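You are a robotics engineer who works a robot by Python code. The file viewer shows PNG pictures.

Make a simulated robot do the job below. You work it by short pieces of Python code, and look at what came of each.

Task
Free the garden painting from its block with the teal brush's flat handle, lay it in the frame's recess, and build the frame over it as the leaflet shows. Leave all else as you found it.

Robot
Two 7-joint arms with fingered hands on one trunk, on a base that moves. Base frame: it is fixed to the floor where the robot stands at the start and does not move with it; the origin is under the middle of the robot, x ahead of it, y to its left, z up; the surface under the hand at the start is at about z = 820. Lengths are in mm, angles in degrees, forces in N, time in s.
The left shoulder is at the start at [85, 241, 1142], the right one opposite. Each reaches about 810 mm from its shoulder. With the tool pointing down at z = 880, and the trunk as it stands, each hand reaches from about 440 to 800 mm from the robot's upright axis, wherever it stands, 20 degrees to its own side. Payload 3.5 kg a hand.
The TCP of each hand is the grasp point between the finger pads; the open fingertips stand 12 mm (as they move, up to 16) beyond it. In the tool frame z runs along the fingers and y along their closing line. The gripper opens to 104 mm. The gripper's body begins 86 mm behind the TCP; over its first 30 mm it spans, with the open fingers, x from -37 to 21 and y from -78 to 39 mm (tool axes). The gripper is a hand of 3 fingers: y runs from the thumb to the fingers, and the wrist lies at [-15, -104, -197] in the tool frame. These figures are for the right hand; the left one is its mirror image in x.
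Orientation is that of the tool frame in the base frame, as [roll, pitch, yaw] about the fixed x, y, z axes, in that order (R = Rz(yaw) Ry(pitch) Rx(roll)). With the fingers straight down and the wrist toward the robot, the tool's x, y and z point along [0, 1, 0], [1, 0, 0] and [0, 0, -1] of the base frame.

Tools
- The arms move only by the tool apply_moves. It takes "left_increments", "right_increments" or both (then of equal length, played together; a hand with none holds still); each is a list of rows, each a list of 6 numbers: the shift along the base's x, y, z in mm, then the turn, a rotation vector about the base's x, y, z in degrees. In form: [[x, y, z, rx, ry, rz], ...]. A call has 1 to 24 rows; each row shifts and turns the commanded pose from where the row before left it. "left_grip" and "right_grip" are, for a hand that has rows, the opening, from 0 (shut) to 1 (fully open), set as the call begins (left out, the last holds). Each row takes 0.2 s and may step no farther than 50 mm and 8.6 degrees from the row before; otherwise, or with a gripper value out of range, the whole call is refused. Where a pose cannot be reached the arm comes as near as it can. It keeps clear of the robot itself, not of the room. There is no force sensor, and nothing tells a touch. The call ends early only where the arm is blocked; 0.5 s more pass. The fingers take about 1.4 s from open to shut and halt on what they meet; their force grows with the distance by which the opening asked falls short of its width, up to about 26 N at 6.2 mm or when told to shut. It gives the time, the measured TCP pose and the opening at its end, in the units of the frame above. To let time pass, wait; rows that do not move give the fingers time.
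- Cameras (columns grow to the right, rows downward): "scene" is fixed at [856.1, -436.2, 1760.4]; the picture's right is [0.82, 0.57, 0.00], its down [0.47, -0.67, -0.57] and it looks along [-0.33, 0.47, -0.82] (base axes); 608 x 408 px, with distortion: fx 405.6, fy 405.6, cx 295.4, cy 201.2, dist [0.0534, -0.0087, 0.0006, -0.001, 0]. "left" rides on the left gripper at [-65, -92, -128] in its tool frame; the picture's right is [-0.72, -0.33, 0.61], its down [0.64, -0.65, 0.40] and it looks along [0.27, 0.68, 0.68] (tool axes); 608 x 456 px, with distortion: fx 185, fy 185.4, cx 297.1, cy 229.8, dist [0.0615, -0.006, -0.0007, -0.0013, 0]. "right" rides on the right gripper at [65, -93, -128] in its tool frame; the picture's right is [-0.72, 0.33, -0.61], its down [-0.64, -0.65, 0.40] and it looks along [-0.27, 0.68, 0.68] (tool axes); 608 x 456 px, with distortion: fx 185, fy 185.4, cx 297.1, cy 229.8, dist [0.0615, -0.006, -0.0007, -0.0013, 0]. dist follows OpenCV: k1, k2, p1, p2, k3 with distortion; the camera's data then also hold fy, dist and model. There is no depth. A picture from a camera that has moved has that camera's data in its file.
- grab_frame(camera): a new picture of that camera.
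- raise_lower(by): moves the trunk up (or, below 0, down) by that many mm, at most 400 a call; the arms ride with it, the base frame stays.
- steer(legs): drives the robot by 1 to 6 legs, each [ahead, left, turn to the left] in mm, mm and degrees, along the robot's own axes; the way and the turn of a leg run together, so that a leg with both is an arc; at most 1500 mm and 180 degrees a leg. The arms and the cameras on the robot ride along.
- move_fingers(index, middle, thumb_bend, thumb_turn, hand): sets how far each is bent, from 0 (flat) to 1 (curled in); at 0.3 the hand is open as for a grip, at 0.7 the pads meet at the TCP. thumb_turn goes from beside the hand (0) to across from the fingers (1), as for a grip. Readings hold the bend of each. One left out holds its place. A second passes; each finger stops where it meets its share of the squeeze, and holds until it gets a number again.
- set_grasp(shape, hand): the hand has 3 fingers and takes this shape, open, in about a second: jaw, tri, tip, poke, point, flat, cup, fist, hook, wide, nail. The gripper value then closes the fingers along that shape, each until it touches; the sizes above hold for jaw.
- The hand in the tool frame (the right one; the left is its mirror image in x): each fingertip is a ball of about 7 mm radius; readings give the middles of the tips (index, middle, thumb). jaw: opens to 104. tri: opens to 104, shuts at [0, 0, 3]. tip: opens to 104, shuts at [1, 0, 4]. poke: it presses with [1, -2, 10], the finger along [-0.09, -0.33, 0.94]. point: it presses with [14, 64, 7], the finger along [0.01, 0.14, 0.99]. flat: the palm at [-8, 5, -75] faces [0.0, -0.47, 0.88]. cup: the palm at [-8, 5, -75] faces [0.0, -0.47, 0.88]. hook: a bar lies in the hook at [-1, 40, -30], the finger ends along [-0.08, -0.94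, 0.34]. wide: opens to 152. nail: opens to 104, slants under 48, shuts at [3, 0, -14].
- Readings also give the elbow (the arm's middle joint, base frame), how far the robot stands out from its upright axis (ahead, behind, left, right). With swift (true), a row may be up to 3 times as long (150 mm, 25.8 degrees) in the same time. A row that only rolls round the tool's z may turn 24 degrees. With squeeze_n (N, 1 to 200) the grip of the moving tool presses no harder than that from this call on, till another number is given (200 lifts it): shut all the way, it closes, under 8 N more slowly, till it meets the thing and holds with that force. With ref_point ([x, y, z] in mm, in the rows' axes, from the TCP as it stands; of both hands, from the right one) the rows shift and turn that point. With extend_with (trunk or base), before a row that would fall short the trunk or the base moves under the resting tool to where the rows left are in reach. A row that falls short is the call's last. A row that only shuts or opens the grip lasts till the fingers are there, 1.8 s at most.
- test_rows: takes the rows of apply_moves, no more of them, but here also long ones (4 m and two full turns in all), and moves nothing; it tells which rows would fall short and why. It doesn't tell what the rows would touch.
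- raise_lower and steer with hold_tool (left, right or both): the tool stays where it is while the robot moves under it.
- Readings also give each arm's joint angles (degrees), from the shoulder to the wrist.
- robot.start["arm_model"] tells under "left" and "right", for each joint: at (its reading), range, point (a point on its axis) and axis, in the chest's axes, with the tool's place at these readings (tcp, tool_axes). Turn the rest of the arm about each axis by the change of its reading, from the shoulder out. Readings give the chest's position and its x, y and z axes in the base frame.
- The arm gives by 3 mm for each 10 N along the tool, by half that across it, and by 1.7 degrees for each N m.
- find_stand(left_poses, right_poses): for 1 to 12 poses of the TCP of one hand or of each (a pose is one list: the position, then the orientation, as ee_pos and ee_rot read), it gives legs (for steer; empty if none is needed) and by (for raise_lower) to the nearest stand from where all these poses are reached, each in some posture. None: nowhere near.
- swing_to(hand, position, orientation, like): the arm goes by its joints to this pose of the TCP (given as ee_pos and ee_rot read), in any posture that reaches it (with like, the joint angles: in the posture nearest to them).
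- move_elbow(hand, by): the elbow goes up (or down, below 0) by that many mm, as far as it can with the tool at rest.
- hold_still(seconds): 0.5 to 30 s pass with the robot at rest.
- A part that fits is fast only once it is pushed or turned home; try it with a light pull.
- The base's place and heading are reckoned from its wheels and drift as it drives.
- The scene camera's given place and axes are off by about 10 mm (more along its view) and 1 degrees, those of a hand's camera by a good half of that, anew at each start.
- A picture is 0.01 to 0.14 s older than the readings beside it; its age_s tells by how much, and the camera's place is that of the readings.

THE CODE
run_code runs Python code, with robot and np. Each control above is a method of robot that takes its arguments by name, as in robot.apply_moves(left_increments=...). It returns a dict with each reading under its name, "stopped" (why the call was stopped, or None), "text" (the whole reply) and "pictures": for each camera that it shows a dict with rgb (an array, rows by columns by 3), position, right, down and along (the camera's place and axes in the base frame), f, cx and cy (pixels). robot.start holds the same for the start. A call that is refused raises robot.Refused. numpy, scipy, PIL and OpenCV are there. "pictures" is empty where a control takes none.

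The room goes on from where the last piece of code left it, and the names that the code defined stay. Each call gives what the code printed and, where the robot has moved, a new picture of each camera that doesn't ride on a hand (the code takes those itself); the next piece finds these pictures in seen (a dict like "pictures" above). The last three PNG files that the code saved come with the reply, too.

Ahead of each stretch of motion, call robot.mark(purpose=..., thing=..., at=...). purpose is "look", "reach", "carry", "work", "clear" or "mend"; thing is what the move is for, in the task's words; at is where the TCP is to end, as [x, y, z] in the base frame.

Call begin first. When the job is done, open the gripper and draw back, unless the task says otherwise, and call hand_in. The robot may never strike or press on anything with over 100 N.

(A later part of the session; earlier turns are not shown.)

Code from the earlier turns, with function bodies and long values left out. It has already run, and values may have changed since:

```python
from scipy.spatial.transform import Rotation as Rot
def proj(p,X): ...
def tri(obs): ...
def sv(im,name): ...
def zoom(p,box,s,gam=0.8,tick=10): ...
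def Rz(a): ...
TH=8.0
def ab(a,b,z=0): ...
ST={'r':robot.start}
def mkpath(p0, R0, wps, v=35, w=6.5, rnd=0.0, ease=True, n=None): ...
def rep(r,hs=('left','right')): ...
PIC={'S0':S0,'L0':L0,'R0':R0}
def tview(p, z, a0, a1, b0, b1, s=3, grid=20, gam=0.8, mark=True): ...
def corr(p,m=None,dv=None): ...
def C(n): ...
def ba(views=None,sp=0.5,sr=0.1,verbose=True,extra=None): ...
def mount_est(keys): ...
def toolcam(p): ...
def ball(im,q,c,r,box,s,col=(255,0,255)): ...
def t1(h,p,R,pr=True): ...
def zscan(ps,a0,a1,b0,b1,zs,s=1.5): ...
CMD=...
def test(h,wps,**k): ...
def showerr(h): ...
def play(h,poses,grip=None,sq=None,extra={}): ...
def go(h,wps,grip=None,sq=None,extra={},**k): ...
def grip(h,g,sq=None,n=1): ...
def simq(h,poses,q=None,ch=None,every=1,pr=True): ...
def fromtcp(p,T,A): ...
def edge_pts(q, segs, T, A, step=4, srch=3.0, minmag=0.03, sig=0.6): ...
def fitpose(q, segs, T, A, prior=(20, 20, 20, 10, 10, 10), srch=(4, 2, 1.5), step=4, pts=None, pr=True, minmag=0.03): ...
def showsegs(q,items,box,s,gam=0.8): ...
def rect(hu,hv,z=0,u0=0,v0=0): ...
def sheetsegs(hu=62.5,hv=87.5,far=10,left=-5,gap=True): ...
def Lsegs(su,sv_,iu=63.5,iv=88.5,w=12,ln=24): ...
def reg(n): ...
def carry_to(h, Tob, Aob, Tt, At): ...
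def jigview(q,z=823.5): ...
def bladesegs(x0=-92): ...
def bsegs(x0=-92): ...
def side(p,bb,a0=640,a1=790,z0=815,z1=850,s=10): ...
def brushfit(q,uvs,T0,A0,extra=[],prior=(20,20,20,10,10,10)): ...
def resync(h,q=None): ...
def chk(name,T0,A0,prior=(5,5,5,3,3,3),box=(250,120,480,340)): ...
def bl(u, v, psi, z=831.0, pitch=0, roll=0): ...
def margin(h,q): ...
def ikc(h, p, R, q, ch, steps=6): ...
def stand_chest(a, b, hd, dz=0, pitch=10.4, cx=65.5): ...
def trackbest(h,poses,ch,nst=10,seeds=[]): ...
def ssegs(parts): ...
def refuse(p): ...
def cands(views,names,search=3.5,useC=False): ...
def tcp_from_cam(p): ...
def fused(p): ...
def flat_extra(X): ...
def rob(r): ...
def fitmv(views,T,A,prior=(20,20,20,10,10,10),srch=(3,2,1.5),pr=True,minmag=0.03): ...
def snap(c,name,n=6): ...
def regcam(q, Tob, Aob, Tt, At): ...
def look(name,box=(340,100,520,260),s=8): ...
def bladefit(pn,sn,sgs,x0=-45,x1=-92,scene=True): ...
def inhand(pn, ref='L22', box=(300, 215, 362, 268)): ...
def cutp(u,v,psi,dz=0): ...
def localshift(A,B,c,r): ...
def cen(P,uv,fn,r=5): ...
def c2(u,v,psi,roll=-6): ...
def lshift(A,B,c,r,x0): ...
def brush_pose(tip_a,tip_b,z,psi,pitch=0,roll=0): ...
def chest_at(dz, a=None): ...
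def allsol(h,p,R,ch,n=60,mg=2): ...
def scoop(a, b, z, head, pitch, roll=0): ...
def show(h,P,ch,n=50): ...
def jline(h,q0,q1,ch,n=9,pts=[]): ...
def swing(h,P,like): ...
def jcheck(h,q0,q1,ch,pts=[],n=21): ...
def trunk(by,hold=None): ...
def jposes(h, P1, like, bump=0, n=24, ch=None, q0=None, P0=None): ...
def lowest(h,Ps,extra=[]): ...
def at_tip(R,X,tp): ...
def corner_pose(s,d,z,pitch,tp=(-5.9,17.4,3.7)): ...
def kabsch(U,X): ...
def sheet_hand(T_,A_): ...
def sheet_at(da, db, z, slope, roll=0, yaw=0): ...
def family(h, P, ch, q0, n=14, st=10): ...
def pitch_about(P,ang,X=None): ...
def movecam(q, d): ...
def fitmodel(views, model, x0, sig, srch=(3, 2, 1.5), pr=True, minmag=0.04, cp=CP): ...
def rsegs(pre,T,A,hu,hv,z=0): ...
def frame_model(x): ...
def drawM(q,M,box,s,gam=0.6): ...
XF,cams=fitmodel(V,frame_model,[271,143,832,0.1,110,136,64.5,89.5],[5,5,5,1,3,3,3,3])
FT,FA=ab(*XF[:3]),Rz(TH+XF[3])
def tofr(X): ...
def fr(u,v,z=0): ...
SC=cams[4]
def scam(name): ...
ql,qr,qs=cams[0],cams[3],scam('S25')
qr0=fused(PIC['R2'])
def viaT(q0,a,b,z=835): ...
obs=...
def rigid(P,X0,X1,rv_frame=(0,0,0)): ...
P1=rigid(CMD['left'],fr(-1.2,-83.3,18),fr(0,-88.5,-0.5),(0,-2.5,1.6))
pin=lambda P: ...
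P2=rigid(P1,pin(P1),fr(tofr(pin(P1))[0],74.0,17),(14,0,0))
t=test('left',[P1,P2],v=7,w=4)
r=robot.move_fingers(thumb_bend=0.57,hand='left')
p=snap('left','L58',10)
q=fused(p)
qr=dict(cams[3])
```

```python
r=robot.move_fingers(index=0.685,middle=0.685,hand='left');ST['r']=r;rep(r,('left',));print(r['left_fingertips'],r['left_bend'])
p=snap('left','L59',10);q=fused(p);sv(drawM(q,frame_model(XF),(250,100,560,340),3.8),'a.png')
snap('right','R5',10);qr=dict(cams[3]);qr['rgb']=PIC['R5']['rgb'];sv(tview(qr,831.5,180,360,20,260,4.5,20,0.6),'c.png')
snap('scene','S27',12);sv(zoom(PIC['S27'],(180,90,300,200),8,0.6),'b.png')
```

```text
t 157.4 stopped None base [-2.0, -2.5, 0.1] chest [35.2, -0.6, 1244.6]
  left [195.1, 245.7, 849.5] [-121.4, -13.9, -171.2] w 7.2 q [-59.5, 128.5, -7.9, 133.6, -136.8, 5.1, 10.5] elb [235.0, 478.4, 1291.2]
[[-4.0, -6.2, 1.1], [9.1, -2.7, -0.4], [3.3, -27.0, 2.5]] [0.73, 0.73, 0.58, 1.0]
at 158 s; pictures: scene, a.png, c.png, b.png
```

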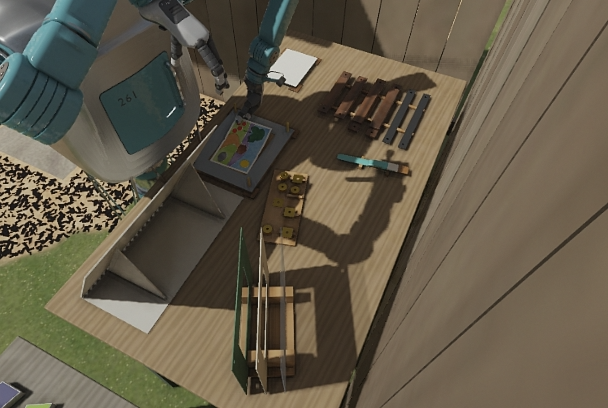

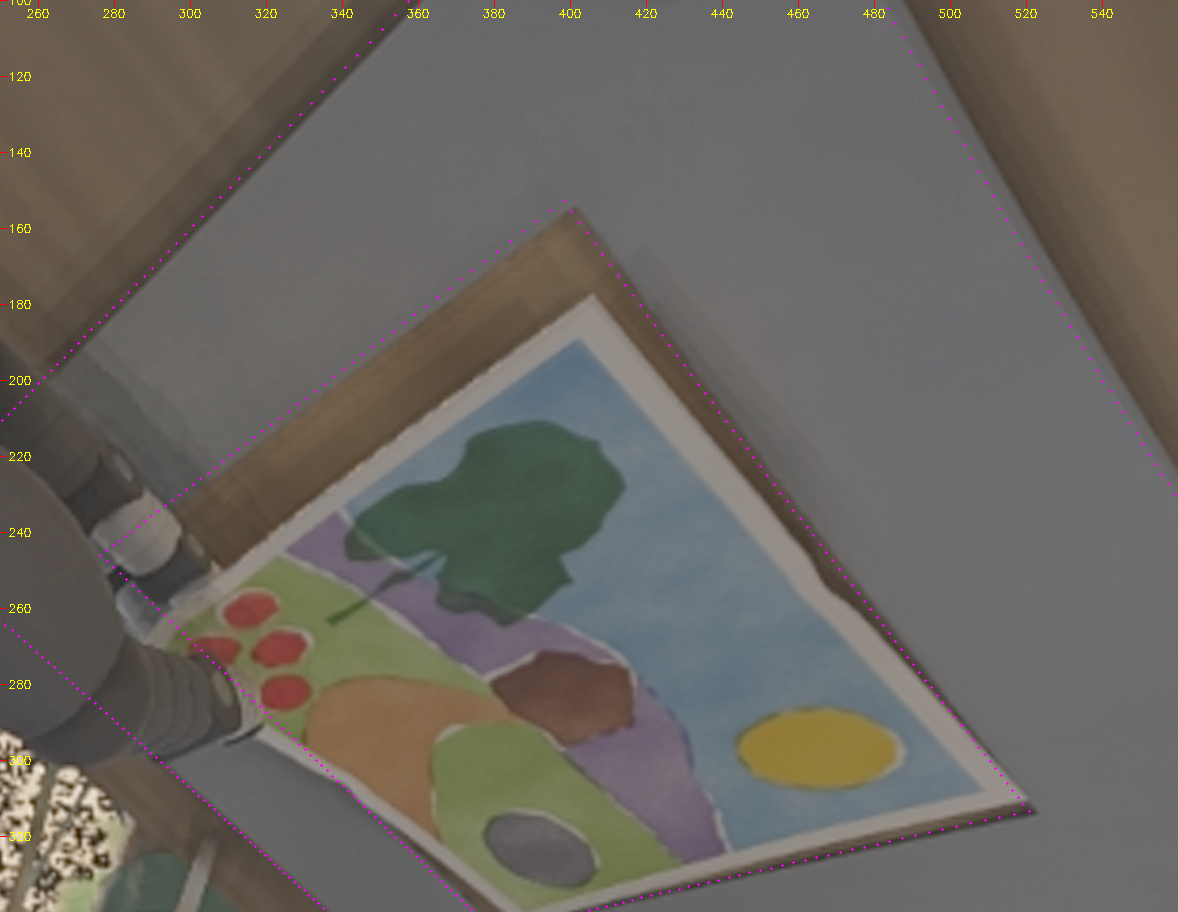

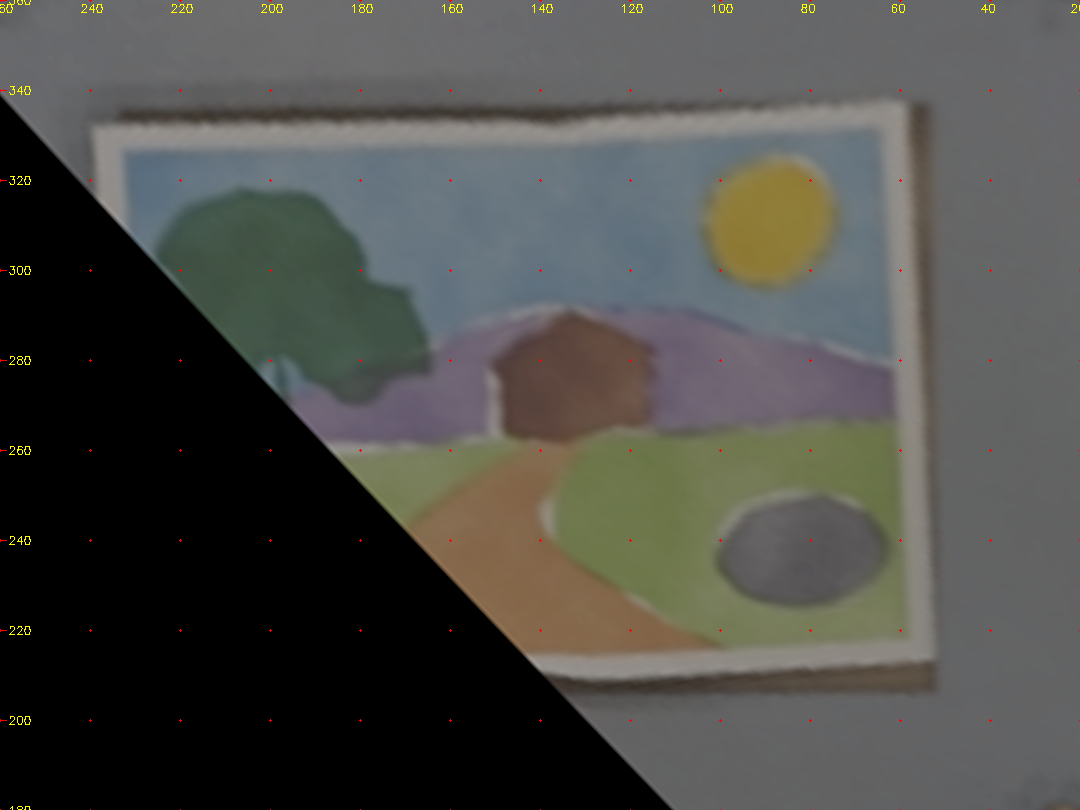

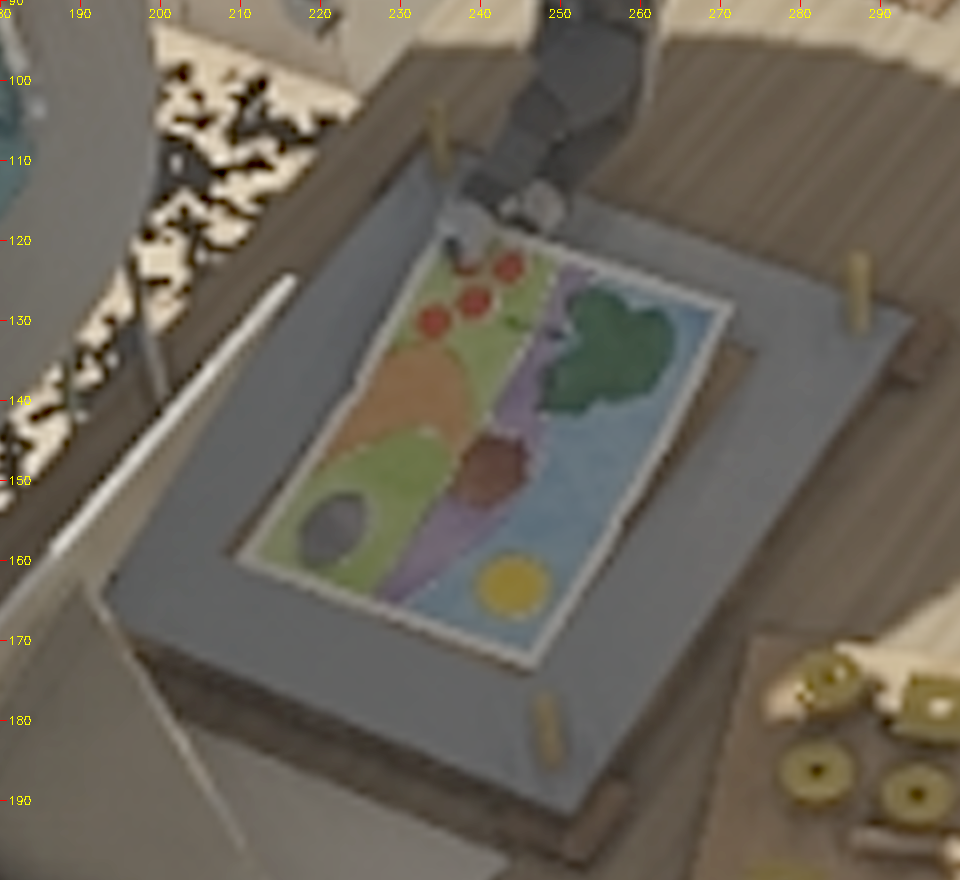

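```python
P=CMD['left']
P1=rigid(P,P[0],P[0]+FA@np.array([2.5,6,1.5]),(16,0,0));P2=(P1[0]+FA@np.array([0,26,1.0]),P1[1])
t=test('left',[P1,P2],v=12,w=6)
if 'every row' in t['text']:
    r=go('left',[P1,P2],v=12,w=6);print(r['left_fingertips'],r['left_bend'])
    p=snap('left','L60',10);q=fused(p);sv(drawM(q,frame_model(XF),(250,100,580,400),3.4),'a.png')
    snap('right','R6',10);qr=dict(cams[3]);qr['rgb']=PIC['R6']['rgb'];sv(tview(qr,831.5,180,360,20,260,4.5,20,0.6),'c.png')
    snap('scene','S28',12);sv(zoom(PIC['S28'],(180,90,300,200),8,0.6),'b.png')
```

```text
7 every row is in reach
t 159.8 stopped None base [-1.9, -2.5, 0.1] chest [35.7, -0.9, 1244.8]
  left [193.1, 279.8, 850.5] [-137.5, -13.1, -167.6] w 10.4 q [-55.4, 132.0, -7.0, 138.8, -130.1, 22.1, 12.5] elb [239.8, 466.2, 1318.2]
  ab [230.2 250.2 850.5] err [-0.5 -0.9 -0.8] [ 0.11 -0.04  0.13]
[[-4.7, -2.1, 2.5], [12.6, 11.9, 4.8], [2.4, -26.4, 2.5]] [0.71, 0.66, 0.58, 1.0]
at 160 s; pictures: scene, a.png, c.png, b.png
```

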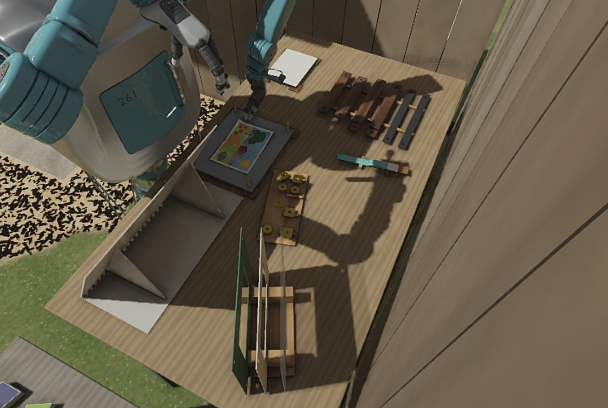

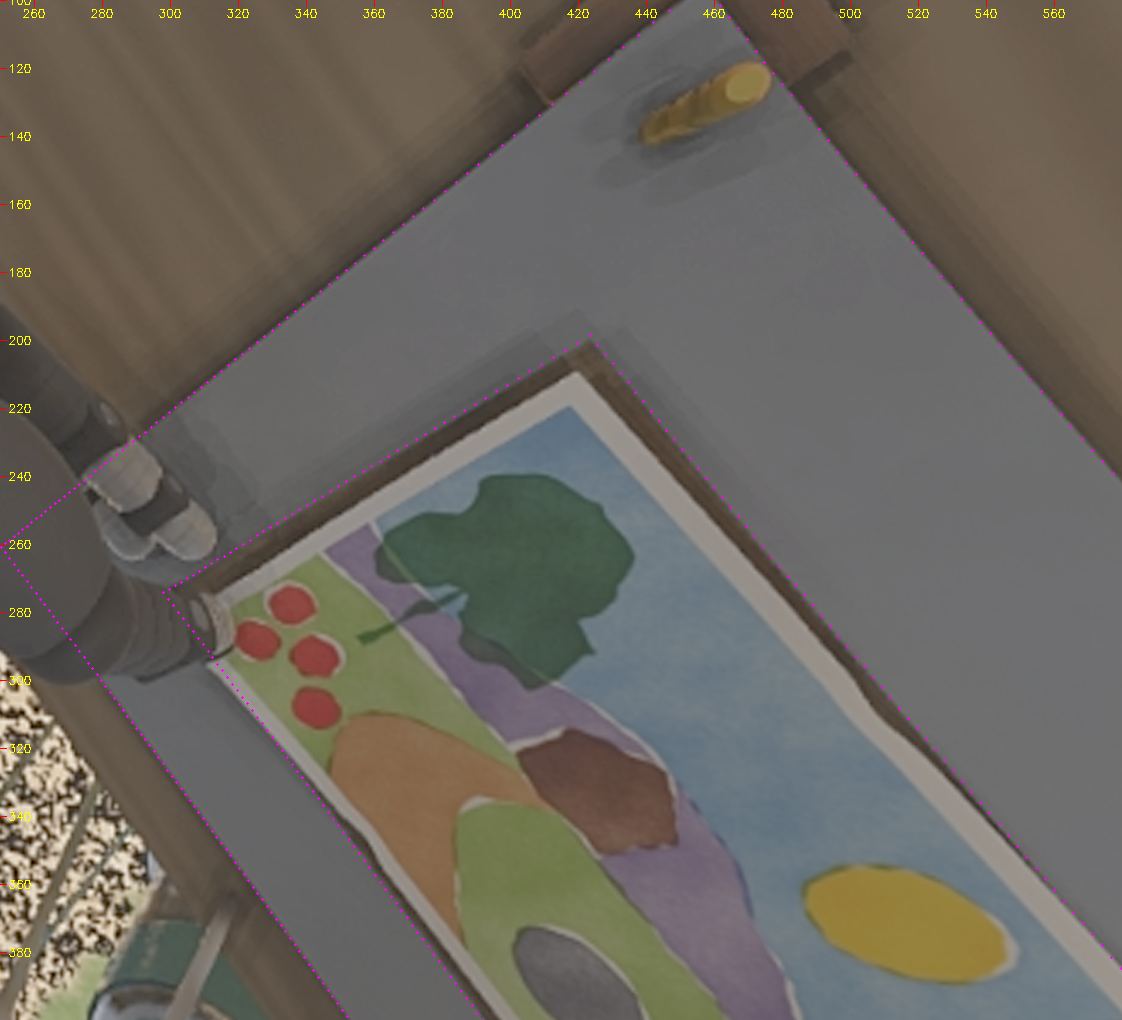

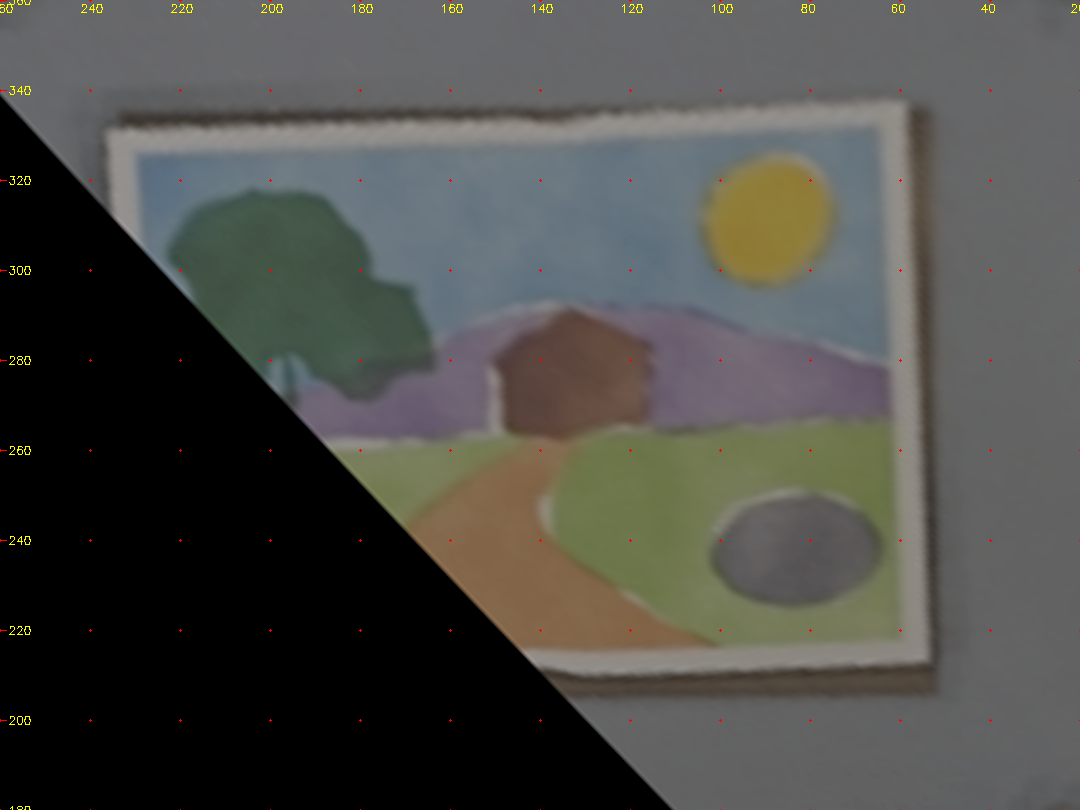

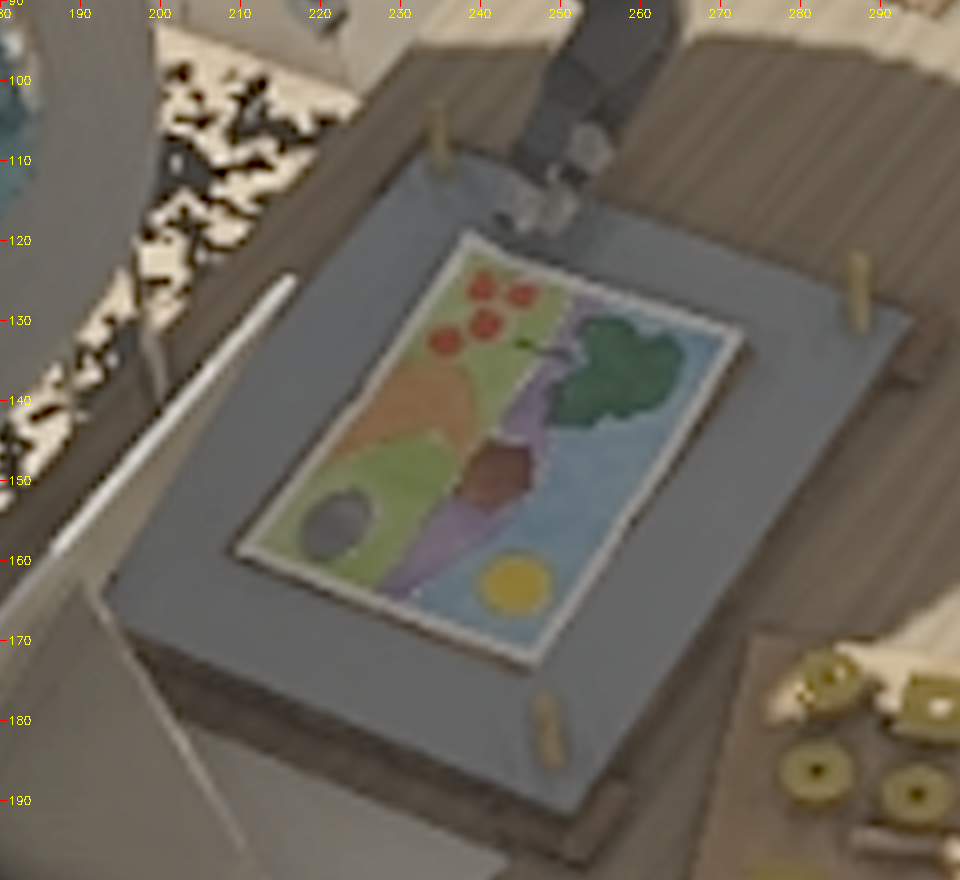

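```python
ql=fitmodel([(q,[('oL',.4,.98),('oF',.35,.98),('oN',.5,.8)],4,.4)],frame_model,XF,[1e-3]*8,cp=dict(left=(1.5,.3)))[1][0]
qs=scam('S28')
def sheet_model(x):
    # bilinear-free model: four corners with own heights, plus the middle of the long edges
    T,A=fr(x[0],x[1],0),FA@Rz(x[2]);M={}
    for pre,(hu,hv) in dict(s=(62.5,87.5),p=(56.7,81.7)).items():
        c=lambda su,sv_,z:T+A@np.array([su*hu,sv_*hv,z])
        NR,FR_,FL,NL,NM,FM=c(-1,-1,x[3]),c(1,-1,x[4]),c(1,1,x[5]),c(-1,1,x[6]),c(-1,0,x[7]),c(1,0,x[8])
        M.update({pre+'R':(NR,FR_),pre+'L':(NL,FL),pre+'N1':(NR,NM),pre+'N2':(NM,NL),pre+'F1':(FR_,FM),pre+'F2':(FM,FL)})
    return M
def sheet_views(ql,qr,qs):
    V=[]
    if ql is not None: V.append((ql,[('sL',.3,.98),('pL',.3,.98),('sF2',.2,.98),('pF2',.2,.98),('sF1',.2,.8),('pF1',.2,.8),('sN1',.4,.8),('sN2',.2,.6)],4,.4))
    V.append((qr,[('sR',.02,.98),('pR',.02,.98),('sF1',.02,.8),('sF2',.2,.98),('pF1',.02,.9),('pF2',.1,.98),('sN1',.02,.8),('sL',.87,.98)],4,.3))
    V.append((qs,[('sR',.02,.98),('sL',.02,.98),('sF1',.02,.8),('sF2',.2,.98),('sN1',.02,.8),('sN2',.2,.98)],4,.2))
    return V
TIGHT=dict(left=(.1,.02),right=(.3,.03),scene=(.1,.01))
XS_,cc=fitmodel(sheet_views(ql,qr,qs),sheet_model,[1.5,1,1.6,-1,0,5,3,0,0],[5,5,3,6,6,6,6,6,6],cp=TIGHT)
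M=sheet_model(XS_)
for k,P in dict(NR=M['sR'][0],FR=M['sR'][1],NL=M['sL'][0],FL=M['sL'][1]).items(): print(k,np.round(tofr(P),1))
sv(drawM(ql,M,(280,180,608,456),3.4),'a.png');sv(drawM(qs,M,(200,110,285,180),12),'b.png')
```

```text
x [270.39, 142.47, 832.32, 0.43, 109.89, 134.96, 65.86, 91.05]
sd [0.0, 0.0, 0.0, 0.0, 0.0, 0.0, 0.0, 0.0]
    left [-0.02, 0.19, 0.31, 0.0, 0.03, -0.04] [-0.02, -0.0, -0.0]
x [0.64, 1.59, 2.18, 2.01, -0.79, 7.93, 6.05, 0.69, 0.58]
sd [0.14, 0.26, 0.09, 0.79, 0.88, 0.77, 0.76, 0.67, 1.36]
    left [0.02, -0.02, -0.0, -0.0, -0.0, 0.0] [0.38, 0.04, -1.13, 0.34, -1.04, 0.08, 0.17]
    right [-0.34, 0.15, 0.1, 0.02, 0.03, 0.01] [0.08, -0.18, 0.46, 0.35, -0.11, -0.26, -0.27, -0.85]
    scene [0.02, 0.0, -0.01, -0.0, -0.0, -0.0] [0.01, -0.01, 0.04, 0.08, -0.02, -0.02]
NR [-58.5 -88.2   2. ]
FR [ 66.4 -83.5  -0.8]
NL [-65.1  86.6   6.1]
FL [59.8 91.4  7.9]
at 160 s; pictures: a.png, b.png
```

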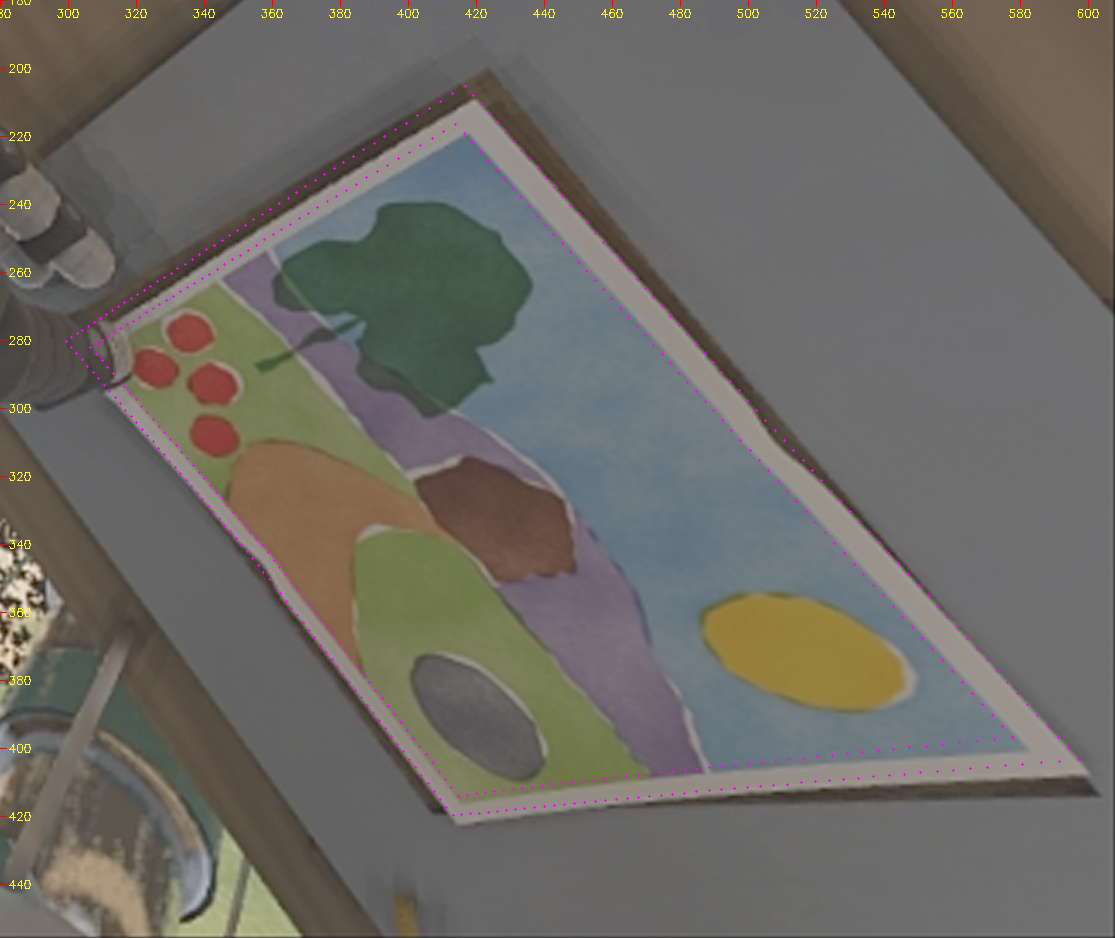

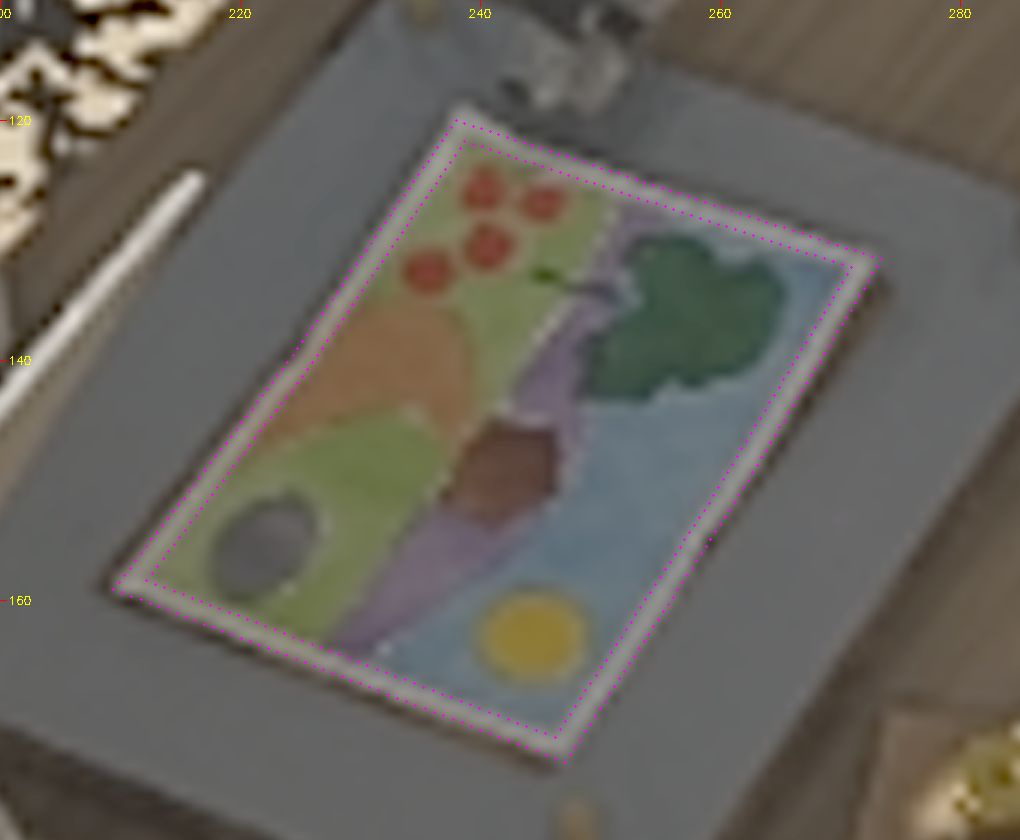

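```python
obs=dict(FL=[(ql,(419.5,208.7)),(qs,(273.3,131.3)),(qr,viaT(qr,331.8,236.5,831.5))],FR=[(ql,(599.8,407.5)),(qs,(247,173.2)),(qr,viaT(qr,337.7,58.3,831.5))],
         NR=[(ql,(414,422.3)),(qs,(209.3,159)),(qr,viaT(qr,213,53,831.5))],
         pFL=[(ql,(417.7,219.2)),(qr,viaT(qr,325.7,230,831.5))],pFR=[(ql,(583.3,401)),(qr,viaT(qr,332,64.7,831.5))],
         f_in=[(ql,(342.8,308)),(qs,(235.6,132.6))],f_L=[(ql,(325.7,288.5)),(qs,(240.2,126))],f_far=[(ql,(335.8,277.7)),(qs,(245.2,126.9))],sun=[(ql,(516,372)),(qs,(244.4,163)),(qr,viaT(qr,311.3,89.3,831.5))],stone=[(ql,(420.3,390)),(qs,(222,155.6)),(qr,viaT(qr,238,83.3,831.5))],
         house=[(ql,(424.5,331)),(qs,(241.8,149.3)),(qr,viaT(qr,275.5,132.5,831.5))])
for k,o in obs.items():
    X,e=tri(o);print(k,np.round(tofr(X),1),e)
```

```text
FL [60.2 89.1 11.4] [0.6, 0.4, 0.3]
FR [ 66.4 -84.3   1.1] [0.4, 0.5, 0.5]
NR [-58.1 -89.1   3.5] [0.4, 0.1, 0.4]
pFL [54.8 83.  10.3] [0.1, 0.1]
pFR [ 61.  -78.4   1.4] [0.2, 0.2]
f_in [-45.6  39.1   2.1] [0.1, 0.1]
f_L [-44.8  66.4   6.9] [0.0, 0.0]
f_far [-29.1  70.8   5.9] [0.3, 0.3]
sun [ 40.4 -53.7   0.5] [0.3, 0.3, 0.0]
stone [-32.8 -59.4   1.3] [0.4, 0.5, 0.3]
house [ 4.8 -9.3 -2. ] [0.3, 0.5, 0.5]
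at 160 s; pictures: none, as the robot has not moved
```

```python
def fscoop(head,pitch,roll=0): return scoop(0,0,0,head+XF[3],pitch,roll)[1]
Rn=fscoop(-90,56);tp=(2.6,12,4)
W=[(CMD['left'][0]+np.array([0,0,14]),None),at_tip(Rn,fr(-5,68,30),tp),at_tip(Rn,fr(-5,66,10),tp)]
t=test('left',W,v=14,w=5)
if 'every row' in t['text']:
    robot.mark(purpose='work',thing='garden painting',at=[float(x) for x in W[-1][0]])
    r=go('left',W,grip=0.1,sq=200,v=14,w=5,rnd=0.3);print(r['left_fingertips'],r['left_bend'])
    p=snap('left','L61',10);q=fused(p);sv(drawM(q,frame_model(XF),(200,120,530,420),3.4),'a.png')
    T,A=q['TA'];print([np.round(tofr(T+A@np.array(x)),1) for x in p['tips']])
    snap('right','R7',10);qr=dict(cams[3]);qr['rgb']=PIC['R7']['rgb'];sv(tview(qr,831.5,180,360,20,260,4.5,20,0.6),'c.png')
    snap('scene','S29',12);sv(zoom(PIC['S29'],(180,90,300,200),8,0.6),'b.png')
```

```text
9 left hand would fall short: row 5, 6 (row 5: joint 4 at its end (1 is at the shoulder); short by 13.0 mm and 3.0 degrees; another posture of the arm reaches the last pose; with extend_with the robot looks for a place from which the rows are in reach)
at 160 s; pictures: scene
```

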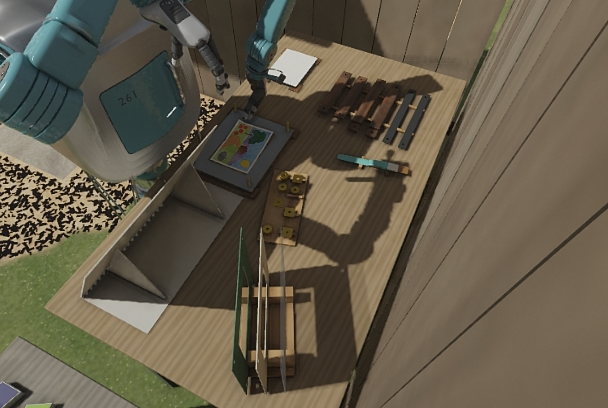

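```python
Rn=fscoop(-105,52)
W=[(CMD['left'][0]+FA@np.array([6,0,13]),None),at_tip(Rn,fr(12,70,28),tp),at_tip(Rn,fr(14,68,10),tp)]
t=test('left',W,v=14,w=5)
if 'every row' in t['text']:
    robot.mark(purpose='work',thing='garden painting',at=[float(x) for x in W[-1][0]])
    r=go('left',W,grip=0.1,sq=200,v=14,w=5,rnd=0.3);print(r['left_fingertips'],r['left_bend'])
    p=snap('left','L61',10);q=fused(p);sv(drawM(q,frame_model(XF),(200,120,530,420),3.4),'a.png')
    T,A=q['TA'];print([np.round(tofr(T+A@np.array(x)),1) for x in p['tips']])
    snap('right','R7',10);qr=dict(cams[3]);qr['rgb']=PIC['R7']['rgb'];sv(tview(qr,831.5,180,360,20,260,4.5,20,0.6),'c.png')
    snap('scene','S29',12);sv(zoom(PIC['S29'],(180,90,300,200),8,0.6),'b.png')
```

```text
9 every row is in reach
t 161.9 stopped None base [-1.9, -2.5, 0.1] chest [35.3, -0.2, 1242.5]
  left [252.1, 239.2, 851.8] [-142.1, -0.2, 173.5] w 11.1 q [-63.5, 135.3, 13.3, 139.4, -136.5, 40.9, 9.2] elb [270.3, 447.9, 1295.3]
  ab [282.9 201.8 851.8] err [-1.7 -1.4 -1.1] [0.15 0.17 0.07]
[[-6.3, 11.8, 3.3], [11.2, 11.6, 2.7], [0.1, -12.8, 2.5]] [0.66, 0.67, 0.66, 1.0]
[array([21.7, 65. , 10.5]), array([ 4.8, 69.7, 11.2]), array([10.7, 48.3, 26.2])]
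at 162 s; pictures: scene, a.png, c.png, b.png
```

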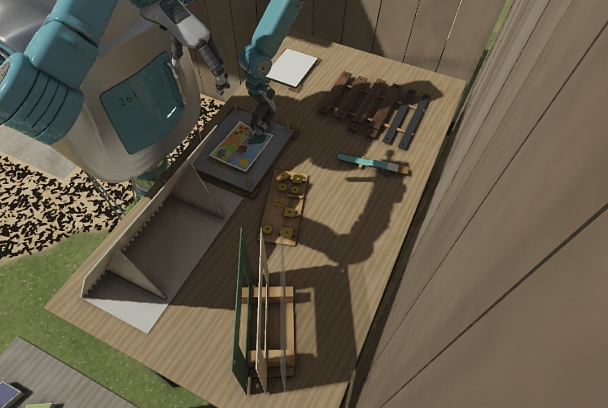

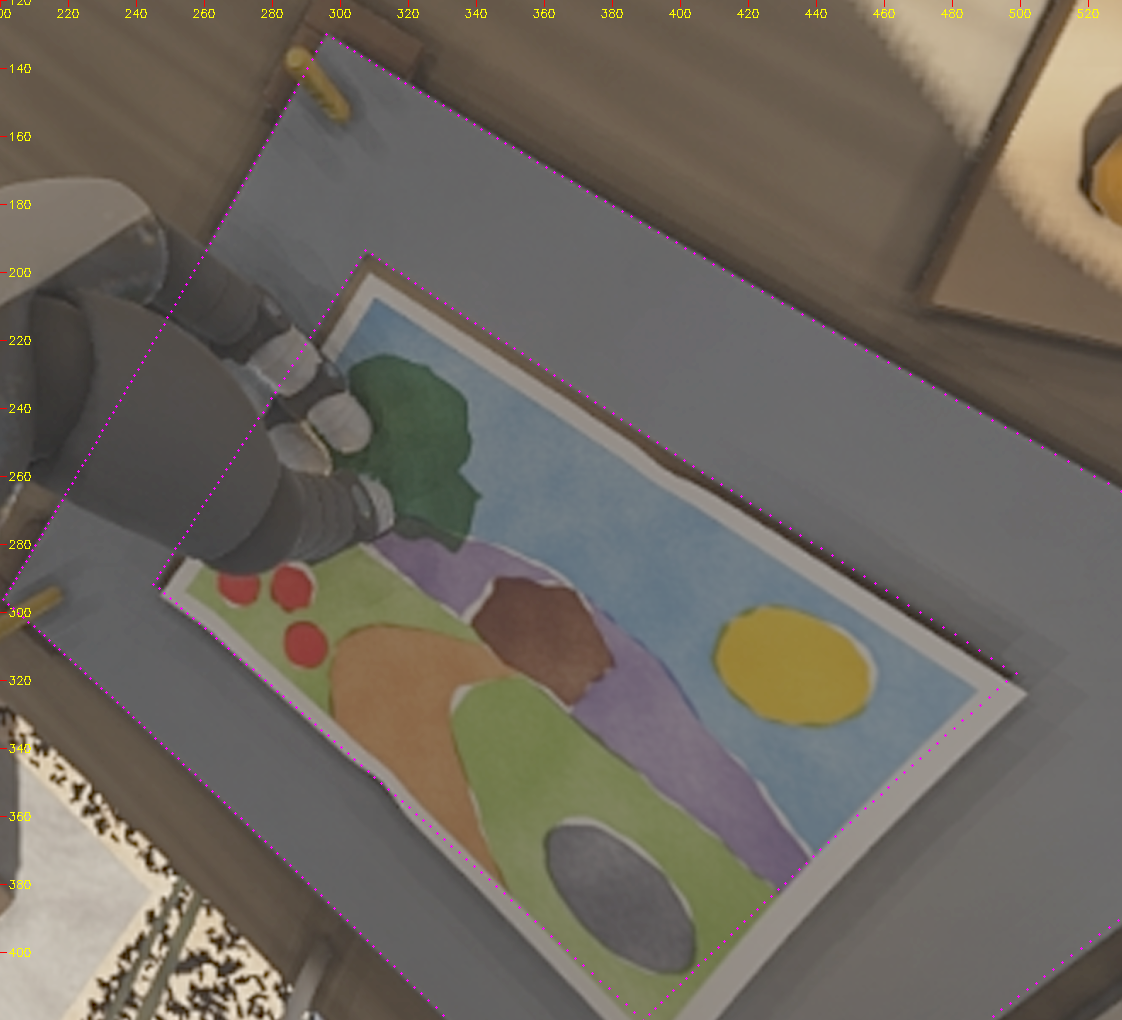

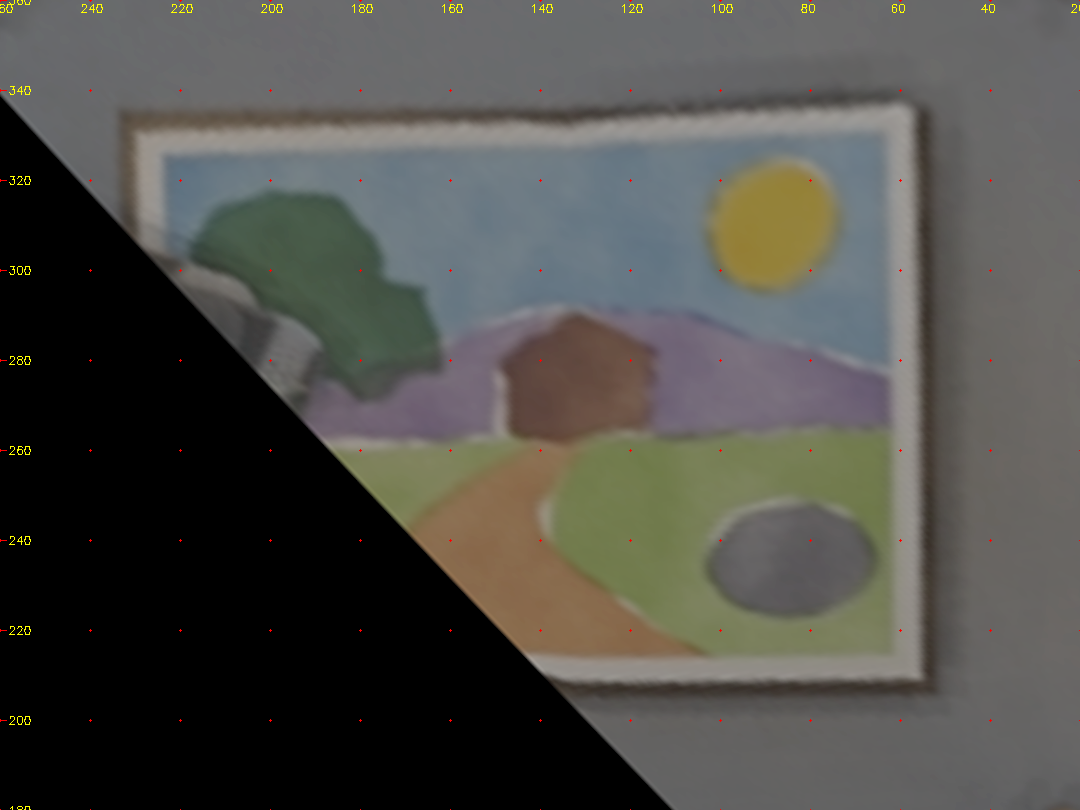

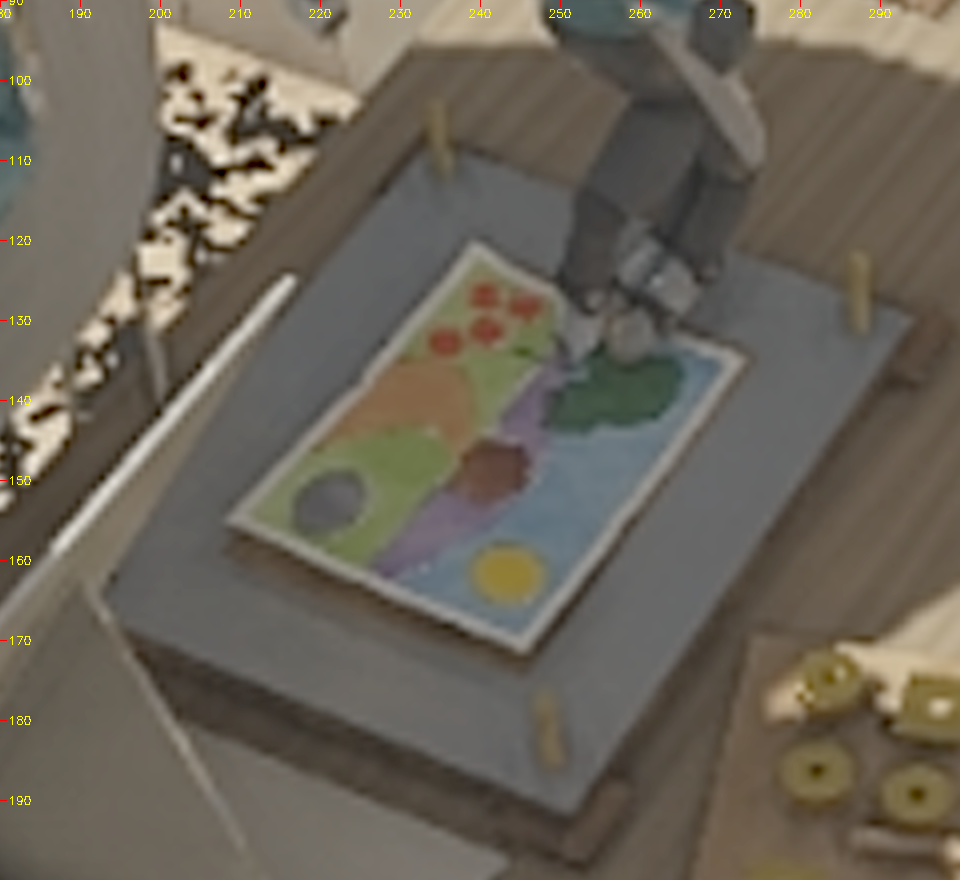

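```python
P=CMD['left'];X=fr(13,67,3)
P1=rigid(P,X,X+FA@np.array([1.2,0,-0.5]),(0,0,-1.3))
r=go('left',[P1],v=1,w=0.7)
robot.mark(purpose='clear',thing='garden painting',at=[float(x) for x in P1[0]+np.array([0,8,40])])
W=[(P1[0]+FA@np.array([0,0.5,14]),None),(P1[0]+FA@np.array([10,12,40]),None)]
t=test('left',W,v=9,w=5)
r=go('left',W,v=9,w=5)
p=snap('left','L62',10);q=fused(p);sv(drawM(q,frame_model(XF),(200,120,530,420),3.4),'a.png')
snap('right','R8',10);qr=dict(cams[3]);qr['rgb']=PIC['R8']['rgb'];sv(tview(qr,831.5,180,360,20,260,4.5,20,0.6),'c.png')
snap('scene','S30',12);sv(zoom(PIC['S30'],(180,90,300,200),8,0.6),'b.png')
```

```text
t 163.4 stopped None base [-1.9, -2.5, 0.1] chest [35.2, -0.3, 1242.5]
  left [253.9, 241.2, 850.7] [-142.3, 0.1, 172.4] w 10.4 q [-63.3, 135.6, 12.9, 139.0, -136.6, 40.2, 8.1] elb [268.9, 447.6, 1292.1]
  ab [285.  203.5 850.7] err [-0.7  0.4 -1.7] [ 0.26 -0.18  0.27]
7 every row is in reach
t 165.1 stopped None base [-1.9, -2.5, 0.1] chest [36.4, 0.4, 1241.6]
  left [263.5, 253.3, 891.9] [-142.0, 0.0, 172.2] w 11.2 q [-48.9, 133.3, 6.6, 142.5, -125.3, 37.9, -2.9] elb [244.6, 459.4, 1337.3]
  ab [296.2 214.2 891.9] err [ 0.6 -1.  -0.5] [-0.    0.    0.07]
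at 165 s; pictures: scene, a.png, c.png, b.png
```

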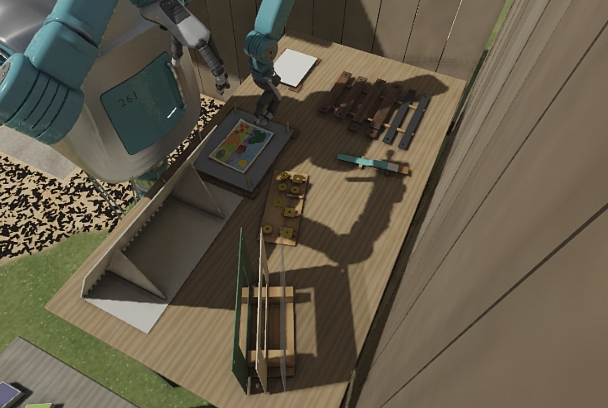

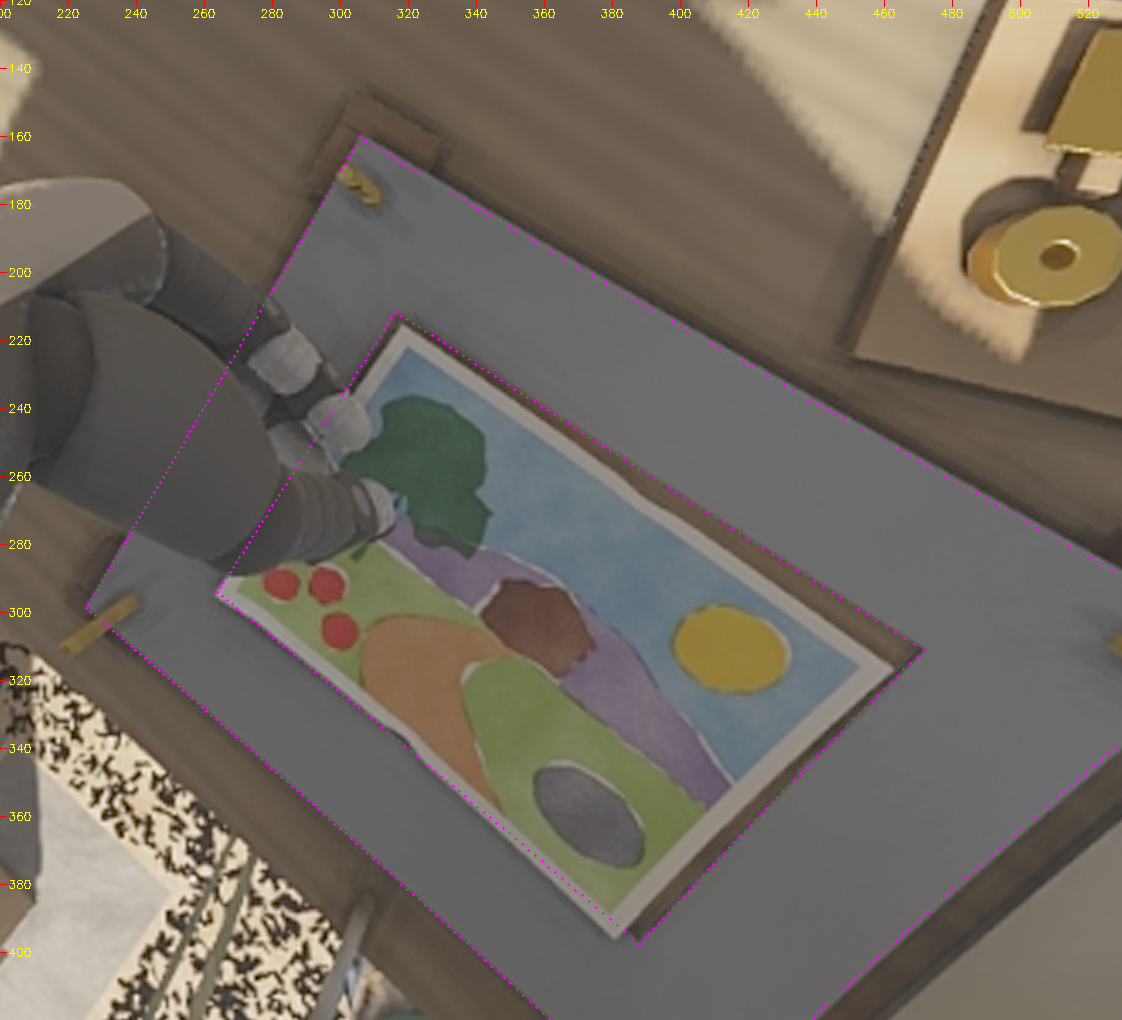

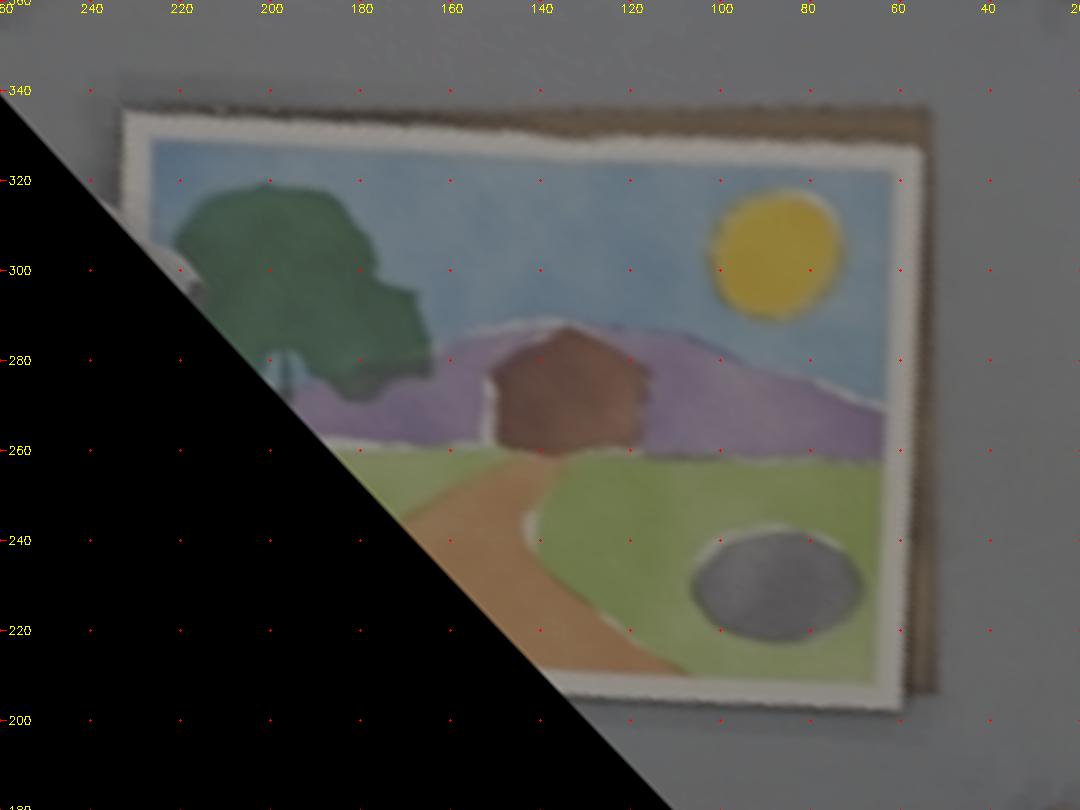

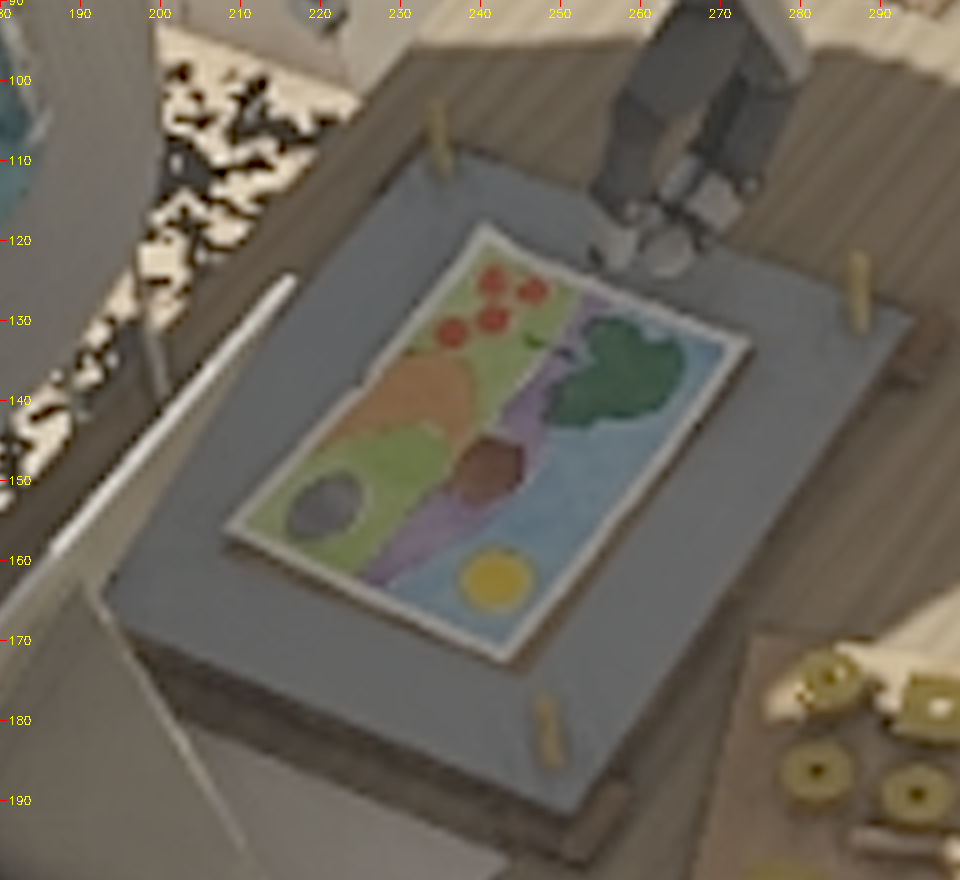

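```python
Rn=fscoop(-105,52)
W=[at_tip(Rn,fr(8,-60,32),tp)];W2=[at_tip(Rn,fr(8,-60,11),tp)]
t=test('left',W+W2,v=25,w=5)
if 'every row' in t['text']:
    robot.mark(purpose='mend',thing='garden painting',at=[float(x) for x in W2[-1][0]])
    r=play('left',mkpath(*CMD['left'],W,v=32)+[W[0]]+mkpath(*W[0],W2,v=8));print(r['left_fingertips'],r['left_bend'])
    p=snap('left','L63',10);q=fused(p);sv(drawM(q,frame_model(XF),(150,100,480,400),3.4),'a.png')
    T,A=q['TA'];print([np.round(tofr(T+A@np.array(x)),1) for x in p['tips']])
    snap('right','R9',10);qr=dict(cams[3]);qr['rgb']=PIC['R9']['rgb'];sv(tview(qr,831.5,180,360,20,260,4.5,20,0.6),'c.png')
    snap('scene','S31',12);sv(zoom(PIC['S31'],(180,90,300,200),8,0.6),'b.png')
```

```text
9 left hand would fall short: row 5, 6, 7, 8, 9 (row 5: joint 1, 2 at its end (1 is at the shoulder); short by 5.0 mm and 0.0 degrees; another posture of the arm reaches the last pose; with extend_with the robot looks for a place from which the rows are in reach)
at 165 s; pictures: scene
```

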